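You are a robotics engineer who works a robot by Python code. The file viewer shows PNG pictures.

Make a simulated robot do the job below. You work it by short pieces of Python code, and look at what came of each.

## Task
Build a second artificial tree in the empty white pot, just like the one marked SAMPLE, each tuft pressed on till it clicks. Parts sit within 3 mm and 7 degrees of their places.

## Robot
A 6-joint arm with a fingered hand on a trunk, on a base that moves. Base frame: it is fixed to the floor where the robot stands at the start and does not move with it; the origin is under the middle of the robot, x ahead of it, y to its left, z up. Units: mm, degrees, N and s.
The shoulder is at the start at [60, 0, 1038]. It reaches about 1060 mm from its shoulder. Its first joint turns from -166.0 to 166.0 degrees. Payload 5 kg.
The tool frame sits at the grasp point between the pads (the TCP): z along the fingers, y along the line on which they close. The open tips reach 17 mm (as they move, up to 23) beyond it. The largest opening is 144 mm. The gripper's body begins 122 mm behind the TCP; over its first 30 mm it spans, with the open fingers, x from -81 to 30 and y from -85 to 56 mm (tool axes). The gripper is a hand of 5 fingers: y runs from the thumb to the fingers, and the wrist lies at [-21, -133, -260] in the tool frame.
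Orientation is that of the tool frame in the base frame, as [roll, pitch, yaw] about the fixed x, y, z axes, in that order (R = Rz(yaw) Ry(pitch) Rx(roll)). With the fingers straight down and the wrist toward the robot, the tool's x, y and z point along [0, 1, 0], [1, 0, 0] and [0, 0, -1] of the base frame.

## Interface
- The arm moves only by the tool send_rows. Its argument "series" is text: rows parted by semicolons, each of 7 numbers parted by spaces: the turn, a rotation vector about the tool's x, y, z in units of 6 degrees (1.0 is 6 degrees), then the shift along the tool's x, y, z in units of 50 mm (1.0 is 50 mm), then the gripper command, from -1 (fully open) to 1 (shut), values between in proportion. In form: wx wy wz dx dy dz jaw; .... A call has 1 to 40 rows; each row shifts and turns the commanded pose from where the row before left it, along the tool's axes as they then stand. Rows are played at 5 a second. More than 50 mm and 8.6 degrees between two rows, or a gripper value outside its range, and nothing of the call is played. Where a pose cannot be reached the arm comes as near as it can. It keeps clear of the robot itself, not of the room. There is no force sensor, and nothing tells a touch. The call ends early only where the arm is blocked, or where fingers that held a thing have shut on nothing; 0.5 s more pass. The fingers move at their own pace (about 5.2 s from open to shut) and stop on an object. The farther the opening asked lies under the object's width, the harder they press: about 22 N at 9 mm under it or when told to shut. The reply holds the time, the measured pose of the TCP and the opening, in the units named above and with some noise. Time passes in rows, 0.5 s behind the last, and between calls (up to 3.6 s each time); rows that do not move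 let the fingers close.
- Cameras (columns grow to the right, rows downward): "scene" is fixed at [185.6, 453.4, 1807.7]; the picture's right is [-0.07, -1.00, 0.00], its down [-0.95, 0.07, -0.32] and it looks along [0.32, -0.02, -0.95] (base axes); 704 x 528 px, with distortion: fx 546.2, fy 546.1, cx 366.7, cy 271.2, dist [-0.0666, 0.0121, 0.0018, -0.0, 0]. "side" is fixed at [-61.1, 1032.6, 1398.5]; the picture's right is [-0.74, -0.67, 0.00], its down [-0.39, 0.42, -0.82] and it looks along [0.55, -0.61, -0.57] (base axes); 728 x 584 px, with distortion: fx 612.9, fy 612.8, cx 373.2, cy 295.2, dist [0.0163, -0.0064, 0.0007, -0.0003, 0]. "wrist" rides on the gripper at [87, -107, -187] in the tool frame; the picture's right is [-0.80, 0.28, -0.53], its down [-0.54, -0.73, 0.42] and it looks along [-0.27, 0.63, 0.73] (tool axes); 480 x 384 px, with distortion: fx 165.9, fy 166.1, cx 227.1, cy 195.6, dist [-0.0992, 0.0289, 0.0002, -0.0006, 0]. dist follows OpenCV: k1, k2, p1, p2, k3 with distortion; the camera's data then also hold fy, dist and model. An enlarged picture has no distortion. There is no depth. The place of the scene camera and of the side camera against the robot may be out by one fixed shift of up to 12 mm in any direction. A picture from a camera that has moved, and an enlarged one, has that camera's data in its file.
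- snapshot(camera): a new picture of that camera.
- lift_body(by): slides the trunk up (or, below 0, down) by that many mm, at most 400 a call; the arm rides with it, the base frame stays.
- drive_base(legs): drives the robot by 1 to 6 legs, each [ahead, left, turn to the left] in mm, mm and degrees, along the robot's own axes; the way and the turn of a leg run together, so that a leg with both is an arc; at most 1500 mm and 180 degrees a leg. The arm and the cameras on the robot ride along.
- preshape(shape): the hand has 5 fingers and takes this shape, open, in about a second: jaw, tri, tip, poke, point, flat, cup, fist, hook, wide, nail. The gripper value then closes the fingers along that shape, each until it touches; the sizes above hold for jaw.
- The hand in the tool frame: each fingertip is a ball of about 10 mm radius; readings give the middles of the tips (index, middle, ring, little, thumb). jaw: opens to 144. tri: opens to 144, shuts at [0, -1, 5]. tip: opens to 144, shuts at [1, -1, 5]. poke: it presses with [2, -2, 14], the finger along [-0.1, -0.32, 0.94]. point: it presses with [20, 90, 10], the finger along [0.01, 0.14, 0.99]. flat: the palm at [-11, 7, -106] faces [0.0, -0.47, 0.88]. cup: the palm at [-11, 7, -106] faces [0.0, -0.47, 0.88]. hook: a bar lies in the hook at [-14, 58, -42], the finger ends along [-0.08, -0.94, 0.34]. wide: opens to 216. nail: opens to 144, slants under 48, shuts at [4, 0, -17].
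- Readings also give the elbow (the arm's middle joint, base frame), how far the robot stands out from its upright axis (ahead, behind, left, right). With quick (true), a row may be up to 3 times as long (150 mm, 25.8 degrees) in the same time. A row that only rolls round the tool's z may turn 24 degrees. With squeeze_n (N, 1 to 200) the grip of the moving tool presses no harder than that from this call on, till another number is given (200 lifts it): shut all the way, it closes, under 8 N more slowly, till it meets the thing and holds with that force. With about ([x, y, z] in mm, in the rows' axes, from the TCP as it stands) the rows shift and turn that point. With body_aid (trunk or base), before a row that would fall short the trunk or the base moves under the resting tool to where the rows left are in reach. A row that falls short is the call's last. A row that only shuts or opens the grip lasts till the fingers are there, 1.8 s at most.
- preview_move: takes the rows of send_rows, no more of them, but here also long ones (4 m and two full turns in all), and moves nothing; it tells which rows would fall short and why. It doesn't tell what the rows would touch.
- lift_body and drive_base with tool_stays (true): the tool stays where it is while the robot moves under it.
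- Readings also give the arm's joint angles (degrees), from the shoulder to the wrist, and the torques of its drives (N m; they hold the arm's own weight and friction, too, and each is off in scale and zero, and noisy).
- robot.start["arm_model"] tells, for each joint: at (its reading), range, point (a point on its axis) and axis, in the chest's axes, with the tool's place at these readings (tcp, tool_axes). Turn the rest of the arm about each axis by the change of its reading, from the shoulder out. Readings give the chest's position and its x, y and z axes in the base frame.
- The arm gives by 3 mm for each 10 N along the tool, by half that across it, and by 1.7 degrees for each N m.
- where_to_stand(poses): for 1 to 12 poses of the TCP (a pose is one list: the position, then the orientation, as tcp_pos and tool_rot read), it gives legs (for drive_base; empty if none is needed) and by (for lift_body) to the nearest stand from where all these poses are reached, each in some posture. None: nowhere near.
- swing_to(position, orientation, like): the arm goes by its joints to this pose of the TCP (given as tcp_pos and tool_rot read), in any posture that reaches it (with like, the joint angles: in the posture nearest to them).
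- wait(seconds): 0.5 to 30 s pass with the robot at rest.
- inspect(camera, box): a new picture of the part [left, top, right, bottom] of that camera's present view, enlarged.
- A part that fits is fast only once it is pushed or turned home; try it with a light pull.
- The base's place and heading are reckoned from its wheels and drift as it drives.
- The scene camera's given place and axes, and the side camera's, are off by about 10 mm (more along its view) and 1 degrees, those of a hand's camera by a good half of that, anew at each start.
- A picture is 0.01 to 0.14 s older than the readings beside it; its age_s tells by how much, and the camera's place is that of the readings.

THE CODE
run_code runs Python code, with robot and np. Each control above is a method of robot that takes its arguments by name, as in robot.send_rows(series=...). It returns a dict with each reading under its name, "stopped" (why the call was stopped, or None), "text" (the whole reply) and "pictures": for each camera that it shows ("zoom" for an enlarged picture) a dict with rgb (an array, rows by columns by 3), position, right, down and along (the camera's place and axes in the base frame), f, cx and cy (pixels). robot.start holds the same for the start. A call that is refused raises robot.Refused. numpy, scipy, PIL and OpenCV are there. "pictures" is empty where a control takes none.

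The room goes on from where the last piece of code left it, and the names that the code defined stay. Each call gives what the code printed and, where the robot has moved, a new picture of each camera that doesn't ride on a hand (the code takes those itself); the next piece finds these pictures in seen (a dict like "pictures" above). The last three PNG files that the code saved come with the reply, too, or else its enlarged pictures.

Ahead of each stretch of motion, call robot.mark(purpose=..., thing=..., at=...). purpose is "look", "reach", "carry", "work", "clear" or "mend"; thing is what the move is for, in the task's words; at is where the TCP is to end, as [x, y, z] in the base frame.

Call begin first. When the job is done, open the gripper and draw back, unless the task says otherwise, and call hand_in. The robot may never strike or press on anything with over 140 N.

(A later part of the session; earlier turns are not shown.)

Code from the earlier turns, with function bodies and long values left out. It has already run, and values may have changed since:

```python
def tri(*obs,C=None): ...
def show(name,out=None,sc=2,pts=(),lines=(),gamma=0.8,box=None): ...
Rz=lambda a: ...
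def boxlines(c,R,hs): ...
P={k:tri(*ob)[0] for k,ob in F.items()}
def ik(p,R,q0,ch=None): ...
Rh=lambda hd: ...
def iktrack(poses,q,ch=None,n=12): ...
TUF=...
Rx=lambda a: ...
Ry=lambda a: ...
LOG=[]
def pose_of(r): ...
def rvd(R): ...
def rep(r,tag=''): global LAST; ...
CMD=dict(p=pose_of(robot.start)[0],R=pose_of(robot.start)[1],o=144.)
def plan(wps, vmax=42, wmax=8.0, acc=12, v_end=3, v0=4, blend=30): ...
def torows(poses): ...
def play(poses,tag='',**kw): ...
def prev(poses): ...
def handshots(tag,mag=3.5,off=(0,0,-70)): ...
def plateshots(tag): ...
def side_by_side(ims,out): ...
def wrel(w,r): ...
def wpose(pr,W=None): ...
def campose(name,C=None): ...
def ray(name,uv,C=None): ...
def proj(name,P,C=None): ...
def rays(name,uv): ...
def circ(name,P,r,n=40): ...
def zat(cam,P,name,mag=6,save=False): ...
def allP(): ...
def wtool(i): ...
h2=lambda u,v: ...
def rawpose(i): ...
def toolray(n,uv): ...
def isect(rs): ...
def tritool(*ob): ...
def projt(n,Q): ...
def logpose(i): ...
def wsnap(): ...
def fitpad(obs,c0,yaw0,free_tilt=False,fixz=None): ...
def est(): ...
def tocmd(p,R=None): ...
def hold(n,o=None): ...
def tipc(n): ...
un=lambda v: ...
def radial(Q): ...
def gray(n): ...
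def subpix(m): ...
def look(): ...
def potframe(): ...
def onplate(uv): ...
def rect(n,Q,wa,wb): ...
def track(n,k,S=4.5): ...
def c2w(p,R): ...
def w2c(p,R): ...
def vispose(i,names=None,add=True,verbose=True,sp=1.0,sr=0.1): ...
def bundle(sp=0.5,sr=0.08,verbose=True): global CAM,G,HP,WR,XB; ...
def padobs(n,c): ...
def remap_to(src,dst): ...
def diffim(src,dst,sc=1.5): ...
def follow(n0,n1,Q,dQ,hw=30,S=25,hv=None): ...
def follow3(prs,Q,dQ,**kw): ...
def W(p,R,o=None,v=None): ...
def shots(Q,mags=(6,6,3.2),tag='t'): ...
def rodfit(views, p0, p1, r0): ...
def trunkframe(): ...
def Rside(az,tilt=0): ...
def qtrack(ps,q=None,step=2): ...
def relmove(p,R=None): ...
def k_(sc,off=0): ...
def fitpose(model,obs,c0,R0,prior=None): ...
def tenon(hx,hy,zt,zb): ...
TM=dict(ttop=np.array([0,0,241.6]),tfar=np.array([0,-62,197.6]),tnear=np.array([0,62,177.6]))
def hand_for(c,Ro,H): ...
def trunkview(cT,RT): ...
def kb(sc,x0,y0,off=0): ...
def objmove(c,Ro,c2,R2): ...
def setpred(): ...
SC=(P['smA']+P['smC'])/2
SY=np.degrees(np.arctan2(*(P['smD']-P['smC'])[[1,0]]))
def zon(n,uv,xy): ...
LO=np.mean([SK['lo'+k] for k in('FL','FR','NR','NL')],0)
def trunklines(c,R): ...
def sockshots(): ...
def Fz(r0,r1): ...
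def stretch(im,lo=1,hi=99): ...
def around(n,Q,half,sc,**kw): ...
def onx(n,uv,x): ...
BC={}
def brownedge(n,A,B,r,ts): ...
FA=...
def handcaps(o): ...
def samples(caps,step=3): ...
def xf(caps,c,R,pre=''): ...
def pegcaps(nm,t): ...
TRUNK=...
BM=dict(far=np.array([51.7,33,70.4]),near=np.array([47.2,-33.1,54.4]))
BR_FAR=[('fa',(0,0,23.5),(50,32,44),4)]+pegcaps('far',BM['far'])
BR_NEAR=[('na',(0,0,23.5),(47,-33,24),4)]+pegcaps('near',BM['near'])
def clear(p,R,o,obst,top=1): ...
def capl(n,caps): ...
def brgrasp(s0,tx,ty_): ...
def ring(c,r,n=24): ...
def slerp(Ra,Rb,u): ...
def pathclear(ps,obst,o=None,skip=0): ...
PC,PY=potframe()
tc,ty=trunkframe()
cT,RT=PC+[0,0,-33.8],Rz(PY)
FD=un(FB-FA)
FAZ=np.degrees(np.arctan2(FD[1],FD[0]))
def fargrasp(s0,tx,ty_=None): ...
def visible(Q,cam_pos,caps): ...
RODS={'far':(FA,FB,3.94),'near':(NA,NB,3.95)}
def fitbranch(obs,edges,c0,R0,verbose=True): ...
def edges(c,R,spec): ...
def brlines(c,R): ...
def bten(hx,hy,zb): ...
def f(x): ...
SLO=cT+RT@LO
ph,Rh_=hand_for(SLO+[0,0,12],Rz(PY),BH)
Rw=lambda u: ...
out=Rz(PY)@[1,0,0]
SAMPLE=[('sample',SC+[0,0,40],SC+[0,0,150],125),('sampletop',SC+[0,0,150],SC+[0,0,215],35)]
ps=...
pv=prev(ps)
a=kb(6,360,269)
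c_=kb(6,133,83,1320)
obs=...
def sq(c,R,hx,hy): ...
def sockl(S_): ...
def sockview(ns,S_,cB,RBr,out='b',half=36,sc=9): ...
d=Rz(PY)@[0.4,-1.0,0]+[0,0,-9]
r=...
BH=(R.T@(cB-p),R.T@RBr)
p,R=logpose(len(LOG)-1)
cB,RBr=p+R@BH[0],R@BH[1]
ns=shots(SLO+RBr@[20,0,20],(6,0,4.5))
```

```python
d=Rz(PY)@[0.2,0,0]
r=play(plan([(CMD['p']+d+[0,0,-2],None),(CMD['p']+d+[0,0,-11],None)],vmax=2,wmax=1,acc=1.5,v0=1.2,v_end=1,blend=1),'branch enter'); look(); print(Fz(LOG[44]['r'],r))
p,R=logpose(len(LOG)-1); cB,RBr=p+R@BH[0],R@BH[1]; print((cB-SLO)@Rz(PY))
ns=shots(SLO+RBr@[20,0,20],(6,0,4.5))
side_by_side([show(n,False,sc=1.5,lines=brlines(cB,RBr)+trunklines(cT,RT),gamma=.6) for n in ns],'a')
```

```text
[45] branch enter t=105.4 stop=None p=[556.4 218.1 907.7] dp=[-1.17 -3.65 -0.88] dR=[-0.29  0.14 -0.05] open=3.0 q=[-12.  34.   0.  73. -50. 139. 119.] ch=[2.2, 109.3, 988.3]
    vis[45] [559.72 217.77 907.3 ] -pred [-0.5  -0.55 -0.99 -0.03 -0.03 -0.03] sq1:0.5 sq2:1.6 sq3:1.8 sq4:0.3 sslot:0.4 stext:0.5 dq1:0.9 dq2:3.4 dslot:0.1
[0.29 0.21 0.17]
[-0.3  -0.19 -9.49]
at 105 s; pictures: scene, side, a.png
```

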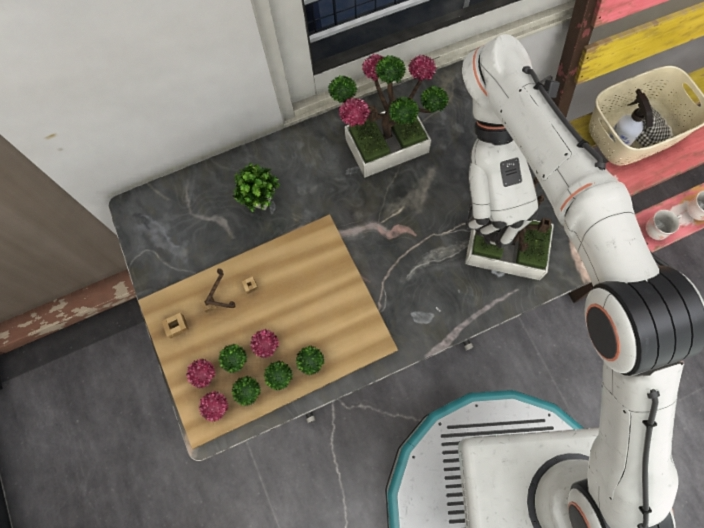

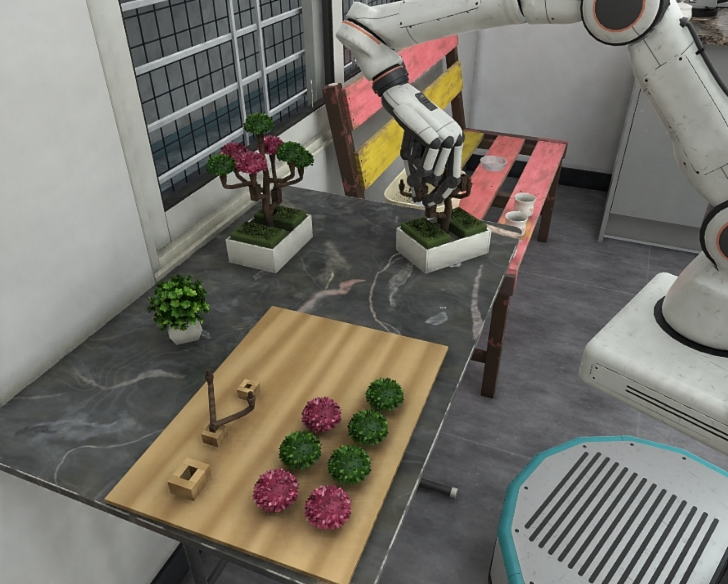

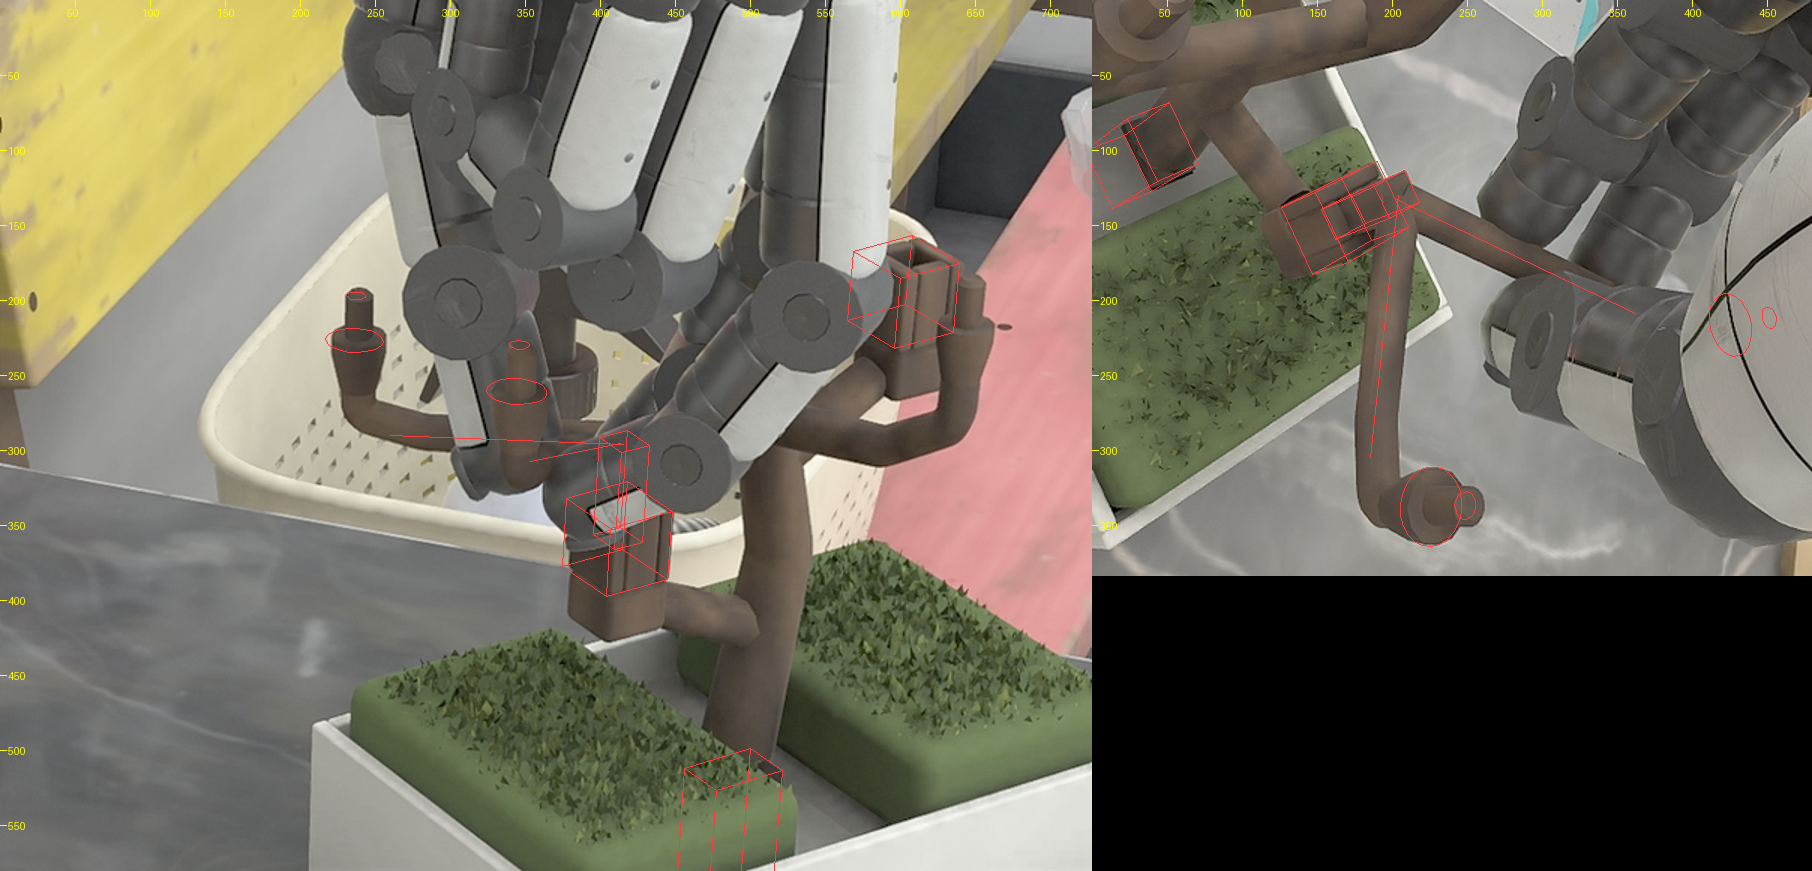

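```python
robot.mark(purpose='work',thing='first branch',at=list(np.round(p-[0,0,10])))
d=np.array([0.6,0.5,0])
r=play(plan([(CMD['p']+d+[0,0,-3],None),(CMD['p']+d+[0,0,-10.5],None)],vmax=2,wmax=1,acc=1.5,v0=1.2,v_end=1,blend=1),'branch home'); look(); print(Fz(LOG[45]['r'],r))
p,R=logpose(len(LOG)-1); cB,RBr=p+R@BH[0],R@BH[1]; print((cB-SLO)@Rz(PY))
ns=shots(SLO+RBr@[20,0,20],(6,0,4.5))
side_by_side([show(n,False,sc=1.5,lines=brlines(cB,RBr)+trunklines(cT,RT),gamma=.6) for n in ns],'a')
cs=SC+[0,0,-33.8]+Rz(SY+180)@(LO-[0,0,18]); Rs=Rz(SY+180)
side_by_side([around('d_smpk',cs+[0,0,40],(200,110),4,gamma=.6,lines=brlines(cs,Rs)+trunklines(SC+[0,0,-33.8],Rs))],'b')
```

```text
[46] branch home t=106.9 stop=None p=[557.8 219.6 899.1] dp=[-0.37 -2.65  1.02] dR=[-0.33 -0.08 -0.18] open=3.0 q=[-12.  35.   0.  74. -48. 137. 121.] ch=[2.1, 109.3, 988.4]
    vis[46] [559.91 218.62 898.31] -pred [-0.92 -0.18  0.52 -0.04 -0.04 -0.03] sq1:0.5 sq2:1.6 sq3:1.7 sq4:0.3 sslot:0.5 stext:0.6 dq1:0.8 dq2:3.4 dslot:0.3
[0.12 1.33 2.77]
[  0.57  -0.13 -18.47]
at 107 s; pictures: scene, side, a.png, b.png
```

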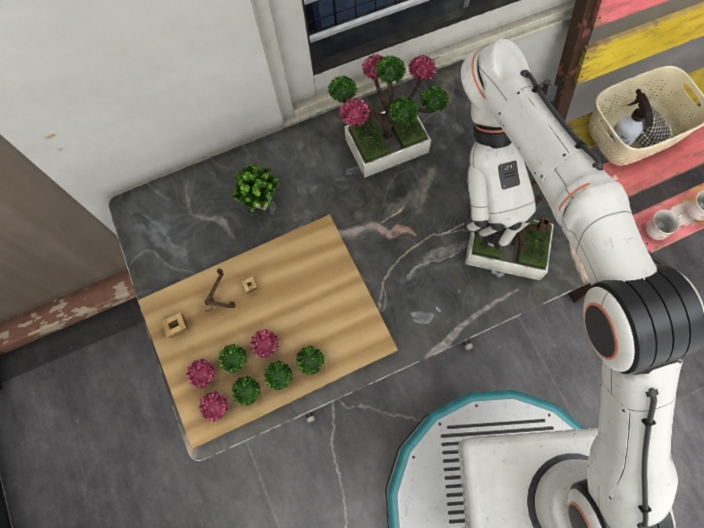

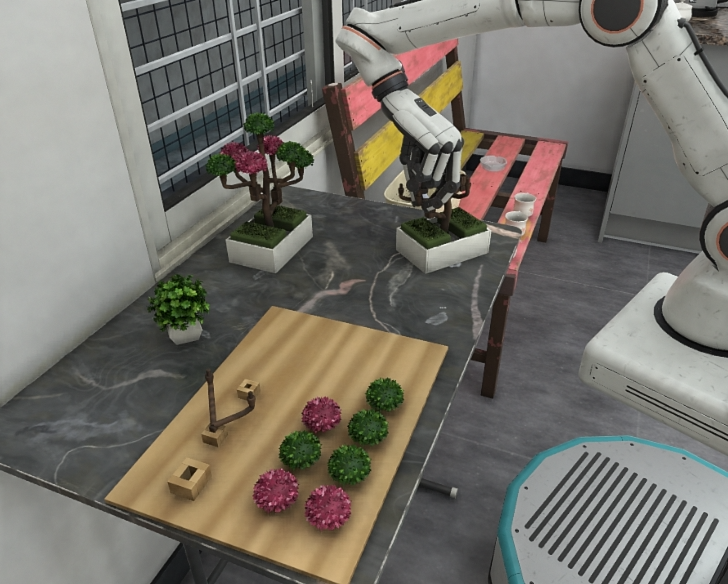

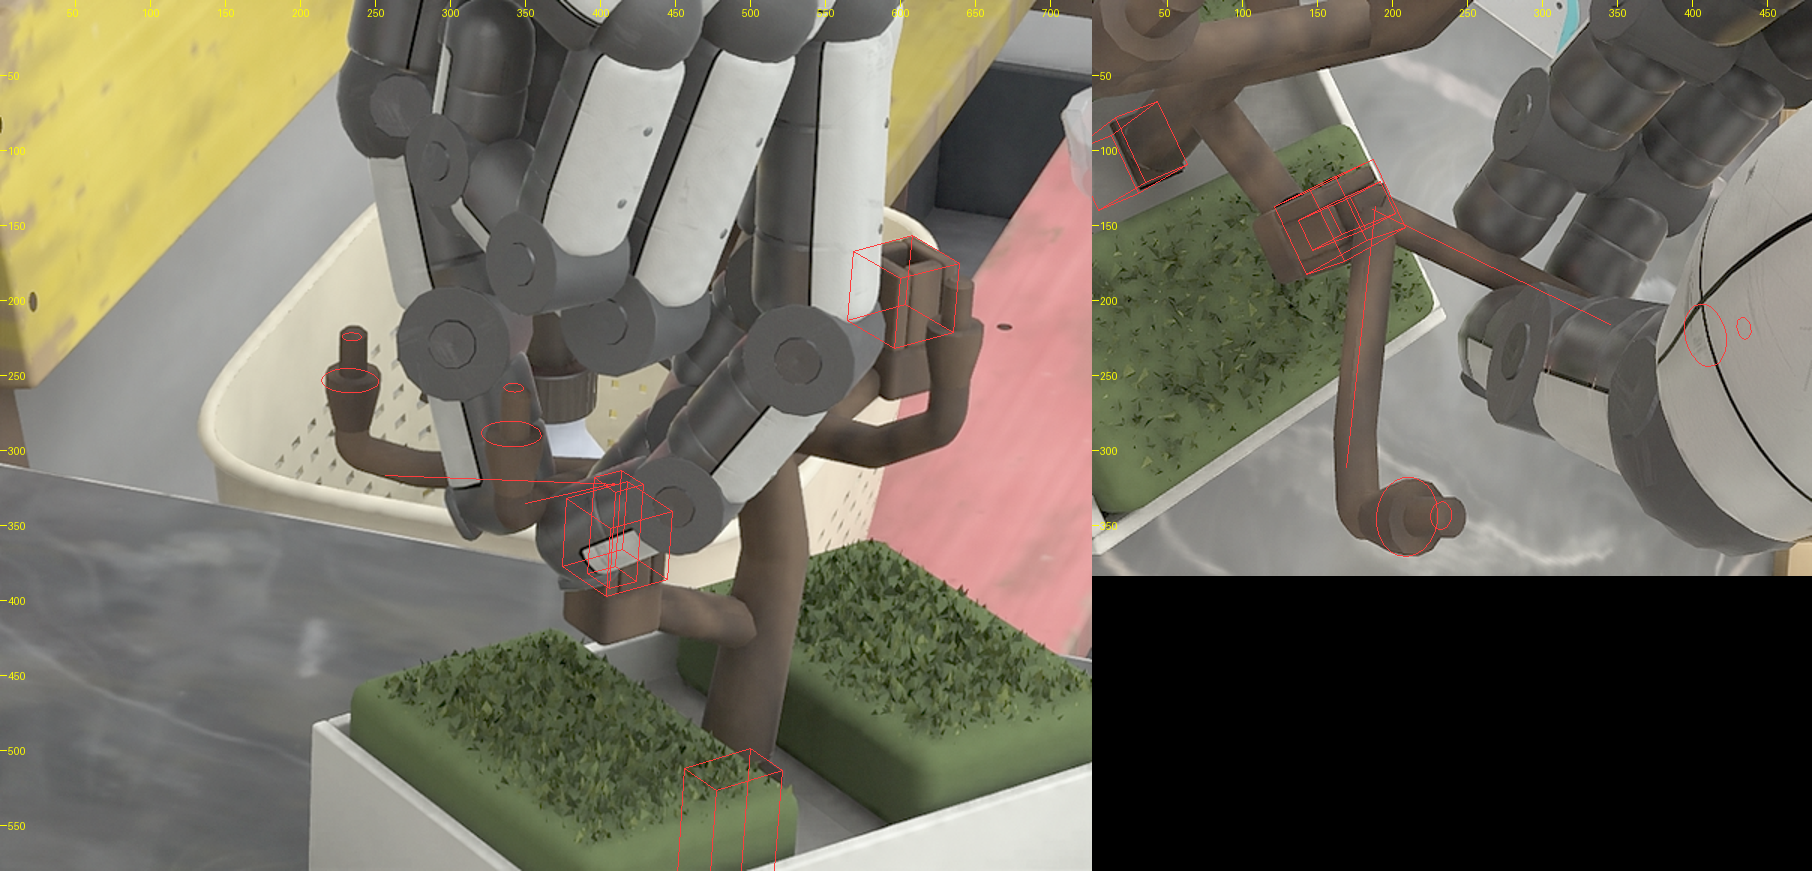

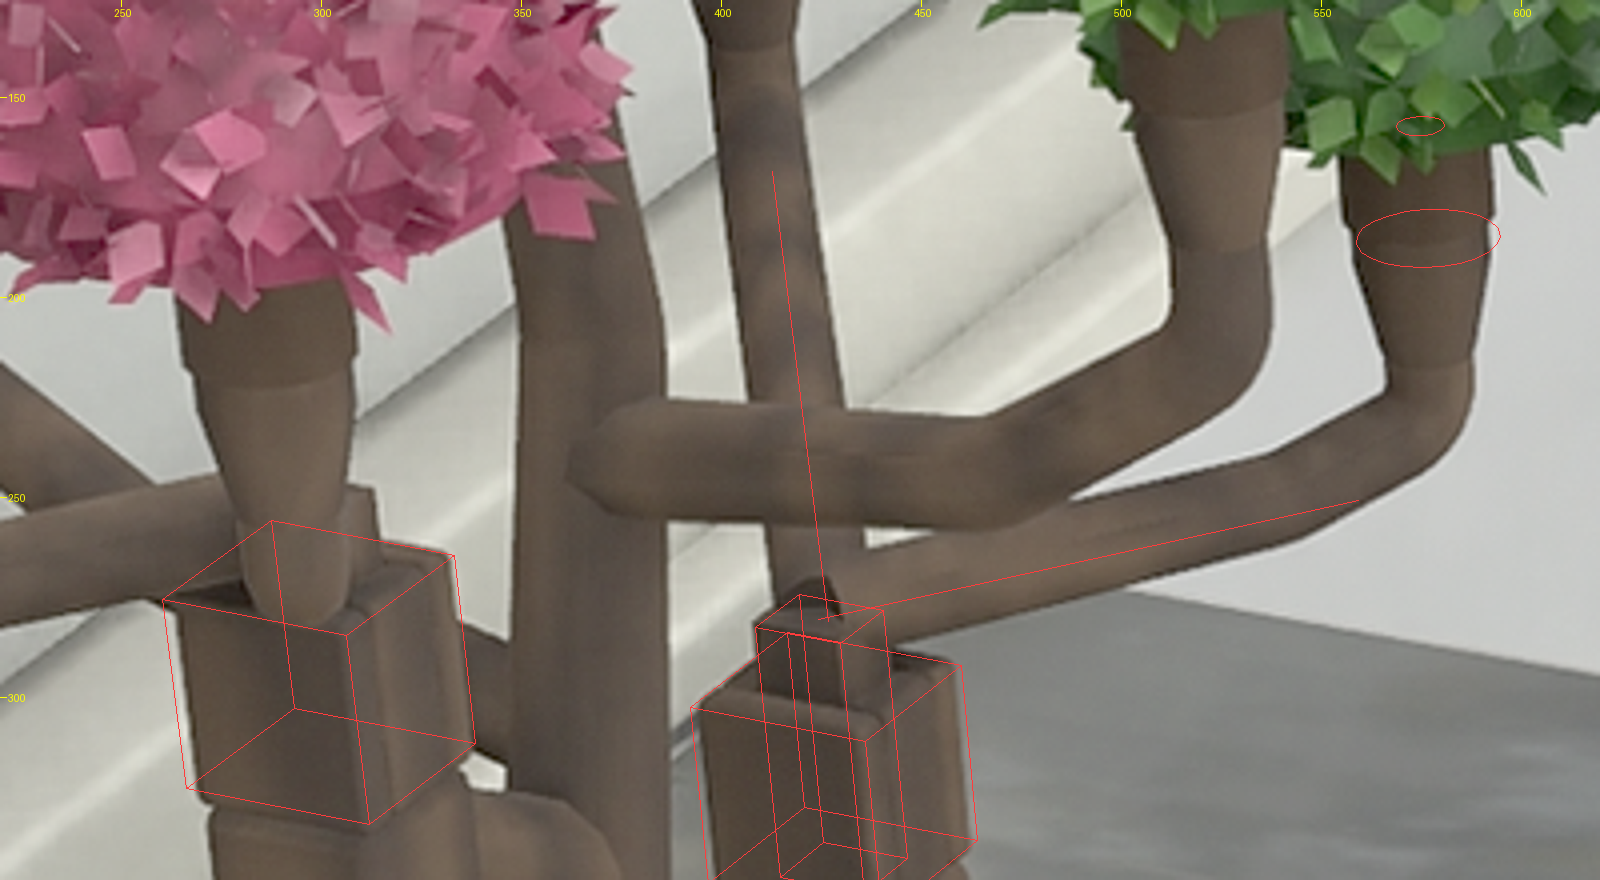

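```python
c1,R1=BC['b1']+[6,-1,0],Rz(ty-180)
zat('side',c1+R1@[25,0,35],'d_b1',5.5); zat('scene',c1+R1@[25,0,35],'s_b1',6)
obs=[]
for k,Q in(('far',P['b1far']),('near',P['b1near']),('tFL',BC['b1']+Rz(ty-180)@BM['tFL'])):
    for n0,n1 in(('d_br','d_b1'),('s_br','s_b1')):
        uv,sc=follow(n0,n1,Q,np.array([6,-1,0.]),hw=14,S=14); print(k,n1,round(float(sc),2)); 
        if sc>.8: obs.append((k,n1,uv))
c1,R1=fitbranch(obs,[],c1,R1); c1,R1=fitbranch(obs,edges(c1,R1,[(k,n,.4,.8) for k in RODS for n in('d_b1','s_b1')]),c1,R1); print(c1-BC['b1'],rvd(R1@Rz(ty-180).T))
side_by_side([around(n,c1+R1@[25,0,35],(170,200),2,lines=brlines(c1,R1),gamma=.6) for n in('d_b1','s_b1')],'a')
TP={k:tri(('s_tufts',a_),('d_tufts',b_))[0]+[6,-1,0] for k,(a_,b_) in TUF.items()}
for k in TP: zat('side',TP[k],'d_'+k,6); zat('scene',TP[k],'s_'+k,6)
side_by_side([around('s_'+k,TP[k],105,1.3,gamma=.7,pts=[TP[k]]) for k in TP],'b')
side_by_side([around('d_'+k,TP[k],160,.85,gamma=.7,pts=[TP[k]]) for k in TP],'c')
```

```text
far d_b1 0.92
far s_b1 0.99
near d_b1 0.99
near s_b1 0.98
tFL d_b1 0.99
tFL s_b1 0.99
  res dfar:0.3 sfar:0.4 dnear:0.3 snear:0.2 dtFL:0.2 stFL:0.1 edge 0.01 sd [0.42 0.33 0.36 0.41 0.46 0.32]
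  res dfar:0.3 sfar:0.7 dnear:0.3 snear:0.5 dtFL:0.8 stFL:0.5 edge 0.13 sd [0.31 0.27 0.29 0.37 0.39 0.27]
[ 6.1  -1.11  0.01] [-0.07 -0.31  0.01]
at 107 s; pictures: a.png, b.png, c.png
```

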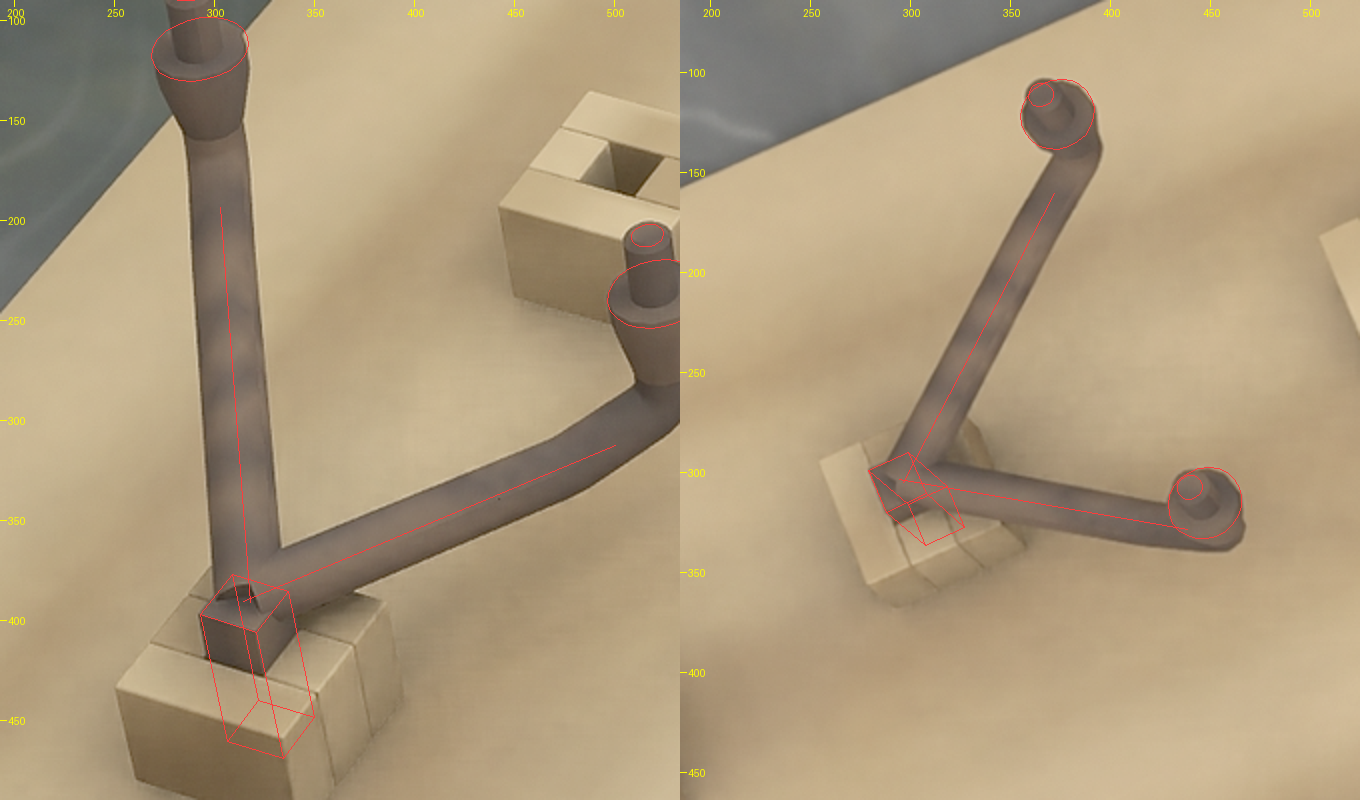

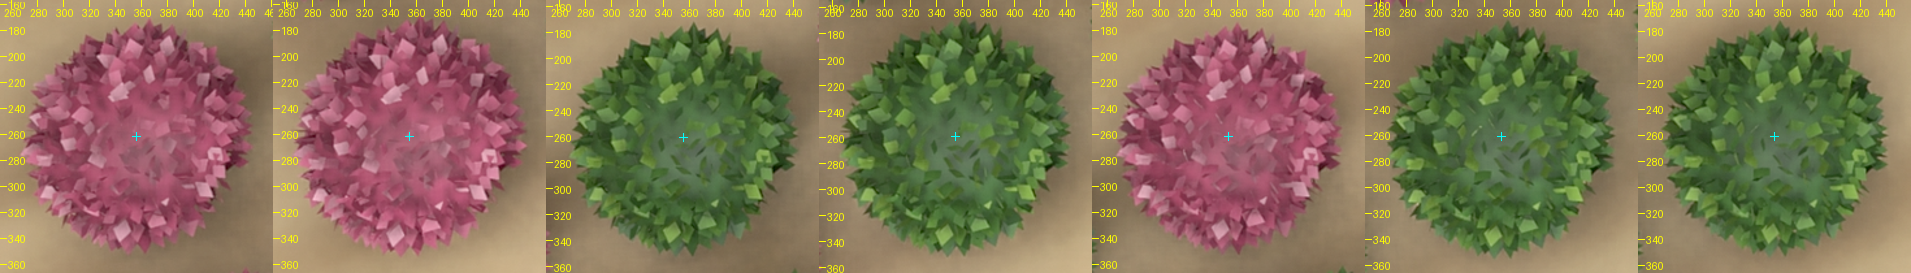

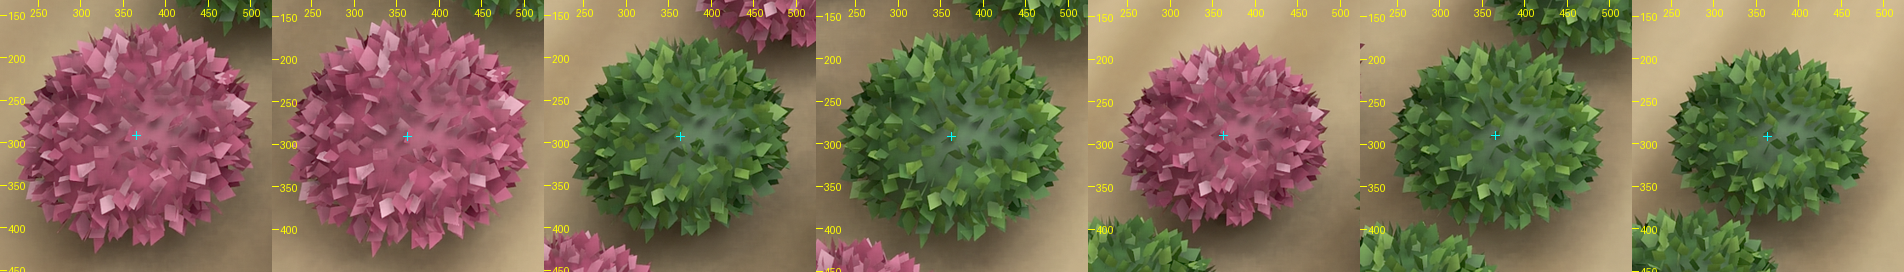

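```python
cLO,RLO=SLO-[0,0,17.2],Rz(PY); TREE=xf(TRUNK,cT,RT)+xf(BR_FAR+BR_NEAR,cLO,RLO,'L')
robot.mark(purpose='clear',thing='first branch',at=list(np.round(ph+out*50+[0,0,35])))
pc,Rc=c2w(CMD['p'],CMD['R'])
pg,Rg=fargrasp(36,2,-10); Rgw=Rz(ty-180)@Rg; gw=c1+R1@pg+Rgw@[0,.3,0]
Rw=lambda u:Rz(-219*u)@slerp(Rgw,Rz(219)@Rc,u)
wps=[W(pc+[0,0,42]+out*3,Rc,20,10),W(pc+out*55+[0,0,62],Rw(1)@Rx(6)),W(np.array([550,360,960]),Rw(.82)@Rx(20)),W(np.array([515,500,945]),Rw(.5)@Rx(24)),W(np.array([500,680,915]),Rw(.12)@Rx(5)),W(gw+[0,0,85],Rgw),W(gw+[0.8,0,20],Rgw,None,12)]
ps=plan(wps,vmax=42,wmax=8.4,acc=9,blend=30,v0=3,v_end=1.5)
pv=prev(ps[:40]); print(len(ps)); q=qtrack(ps,step=5); pathclear(ps,TREE+SAMPLE+xf(BR_FAR+BR_NEAR,c1,R1,'b1'))
```

```text
40 every row is in reach
fingertips at the last pose, as now bent (base frame): [[499.0, 761.0, 827.0], [518.0, 748.0, 830.0], [517.0, 734.0, 932.0], [528.0, 724.0, 942.0], [495.0, 735.0, 831.0]]
41
0 [558. 223. 905.] [-13.  34.  73. -49. 139. 120.] 0.0 dq 2.0 wrist [ 683.  244. 1169.]
5 [566. 249. 950.] [-15.  33.  68. -52. 145. 118.] 0.0 dq 2.0 wrist [ 678.  266. 1220.]
10 [552. 348. 960.] [-26.  24.  77. -41. 122. 113.] 0.0 dq 5.0 wrist [ 597.  362. 1249.]
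15 [530. 434. 953.] [-35.  26.  75. -44. 115.  85.] 0.0 dq 6.0 wrist [ 556.  452. 1244.]
20 [511. 518. 943.] [-44.  31.  69. -46. 107.  57.] 0.0 dq 4.0 wrist [ 516.  541. 1235.]
25 [504. 604. 929.] [-53.  34.  68. -48.  87.  39.] 0.0 dq 4.0 wrist [ 445.  620. 1215.]
30 [498. 691. 913.] [-59.  35.  70. -43.  62.  18.] 0.0 dq 6.0 wrist [ 398.  656. 1186.]
35 [500. 748. 880.] [-58.  39.  70. -27.  43.  -2.] 0.0 dq 1.0 wrist [ 410.  660. 1144.]
40 [501. 749. 829.] [-58.  42.  73. -27.  37.   1.] 0.0 dq 1.0 wrist [ 411.  660. 1093.]
[(0, 5.0, 'mid0', 'Lfa'), (1, 6.3, 'mid0', 'Lfarcol'), (2, 5.5, 'mid0', 'Lfarcol'), (3, 6.1, 'mid0', 'Lfarpeg'), (4, 3.5, 'mid0', 'Lfarpeg'), (5, 6.2, 'idx0', 'Lfarpeg'), (6, 9.8, 'idx0', 'Lfarpeg'), (7, 21.9, 'idx0', 'Lfarpeg'), (35, 33.2, 'mid0', 'b1farpeg'), (36, 26.0, 'mid0', 'b1farpeg'), (37, 18.2, 'mid0', 'b1farpeg'), (38, 13.2, 'mid0', 'b1farpeg'), (39, 9.6, 'mid0', 'b1farcol'), (40, 9.0, 'mid0', 'b1farcol')]
at 107 s; pictures: scene, side
```

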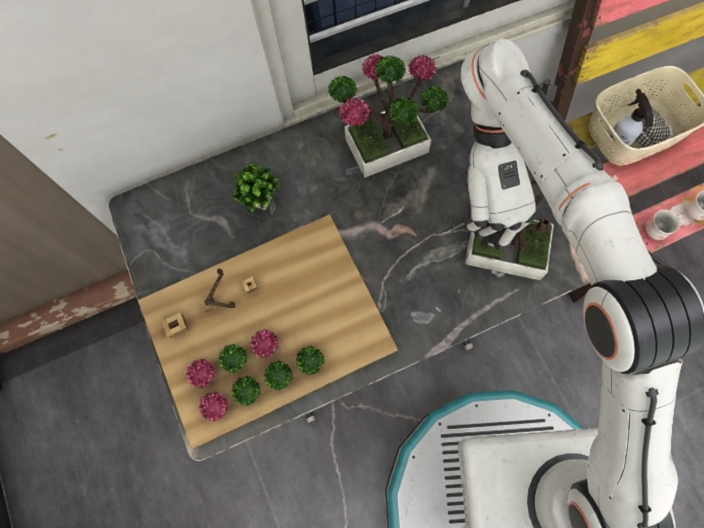

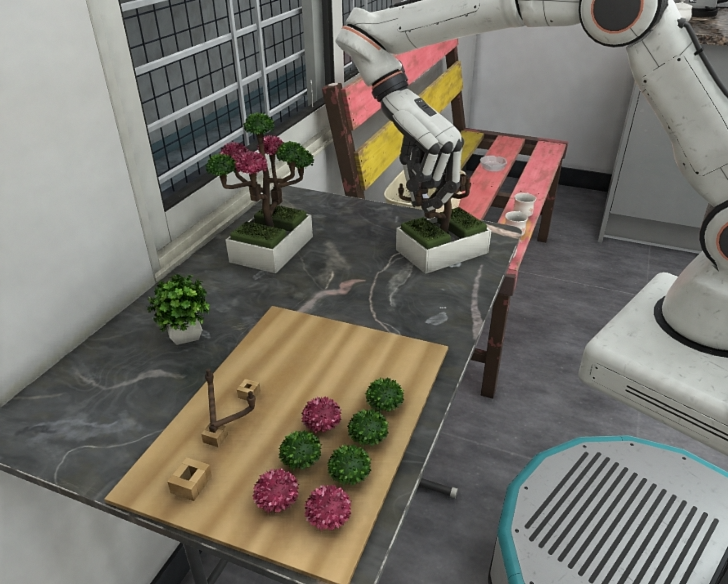

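```python
r=play([(CMD['p']+[0,0,0.7],CMD['R'],0),(CMD['p']+[0,0,0.7],CMD['R'],20)],'open branch'); assert r['opening']>16
pc,Rc=c2w(CMD['p'],CMD['R']); oa=Rz(PY+FAZ)@[1,0,0]
wps=[W(pc+[0,0,55]+oa*8,Rc,20,13),W(pc+oa*60+[0,0,74],Rw(1)@Rx(7)),W(np.array([535,360,968]),Rw(.80)@Rx(21)),W(np.array([510,500,945]),Rw(.5)@Rx(24)),W(np.array([500,690,910]),Rw(.12)@Rx(5)),W(gw+[0,0,75],Rgw),W(gw+[0.8,0,20],Rgw,None,14)]
ps=plan(wps,vmax=42,wmax=8.45,acc=10,blend=25,v0=3,v_end=1.5); print(len(ps)); pv=prev(ps); pathclear(ps[:12],TREE+SAMPLE)
assert 'every row is in reach' in pv['text']
robot.mark(purpose='reach',thing='second branch',at=list(np.round(gw)))
r=play(ps,'over arm 2'); look()
pt,Rt=relmove(gw,Rgw)
r=play(plan([(pt,Rt,20)],vmax=6,wmax=2,acc=3,v0=2,v_end=1.2),'at arm 2'); look(); print(r['fingertips'])
ns=shots(c1+R1@[25,0,35],(5.5,0,4.5))
side_by_side([show(n,False,sc=1.5,lines=tipc(n)+brlines(c1,R1),gamma=.6) for n in ns],'a')
p,R=logpose(len(LOG)-1); print([R.T@(c1+R1@(FA+FD*s_)-p) for s_ in(24,36,48)])
ns=shots(cT+[0,20,150],(5,5,0),'tr'); side_by_side([show(n,False,sc=1.35,lines=trunklines(cT,RT)+brlines(cLO,RLO),pts=[cT+RT@TM[k] for k in('ttop','tfar','tnear')],gamma=.6) for n in ns],'b')
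```

```text
[47] open branch t=108.5 stop=None p=[557.8 220.2 897.5] dp=[-0.37 -2.05 -1.28] dR=[-0.33 -0.08 -0.18] open=20.0 q=[-12.  35.   0.  74. -48. 137. 121.] ch=[2.2, 109.2, 988.3]
39
39 every row is in reach
fingertips at the last pose, as now bent (base frame): [[503.0, 770.0, 820.0], [524.0, 756.0, 823.0], [515.0, 731.0, 916.0], [527.0, 721.0, 928.0], [491.0, 729.0, 825.0]]
[(0, 5.5, 'mid0', 'Lfa'), (1, 5.5, 'mid0', 'Lfarcol'), (2, 7.4, 'mid0', 'Lfarcol'), (3, 9.9, 'mid0', 'Lfarpeg'), (4, 15.3, 'mid0', 'Lfarpeg'), (5, 19.9, 'idx0', 'Lfarpeg'), (6, 30.6, 'idx0', 'Lfarpeg')]
[48] over arm 2 t=116.8 stop=None p=[501.5 746.8 828.2] dp=[ 0.37 -2.22 -0.36] dR=[-0.26 -0.16 -0.25] open=19.8 q=[-58.  41.   0.  74. -27.  36.   2.] ch=[1.1, 111.7, 986.6]
    vis[48] [502.67 746.48 827.07] -pred [-1.18  0.99 -0.51  0.08 -0.07 -0.04] sq1:2.5 sq2:0.8 sq3:0.8 sq4:0.8 sslot:0.2 stext:0.2 dq1:1.9 dq2:0.3 dq3:1.1 dq4:2.7 dslot:0.7 dtext:0.9 dx1:2.1 dr1:2.4 dr2:1.2
[49] at arm 2 t=118.0 stop=None p=[501.6 745.9 808.4] dp=[ 0.1  -2.15 -0.66] dR=[-0.18 -0.23 -0.28] open=19.8 q=[-57.  42.   0.  75. -28.  34.   4.] ch=[1.1, 111.8, 986.5]
    vis[49] [502.98 745.16 807.19] -pred [-1.25  0.65 -0.89  0.12 -0.18 -0.09] sq1:2.5 sq2:0.8 sq3:0.8 sq4:0.9 sslot:0.2 stext:0.2 dq1:1.6 dq2:0.3 dq3:0.9 dq4:2.2 dslot:0.6 dtext:0.9 dx1:2.4 dr1:0.6 dr2:1.1
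[[13.2, 19.9, 4.5], [-11.7, 20.5, 5.8], [-35.1, -10.2, -78.2], [-51.5, -12.3, -87.4], [0.4, -20.5, 4.0]]
[array([11.89, -1.14,  6.31]), array([ 0.04, -1.2 ,  4.38]), array([-11.8 ,  -1.25,   2.46])]
at 118 s; pictures: scene, side, a.png, b.png
```

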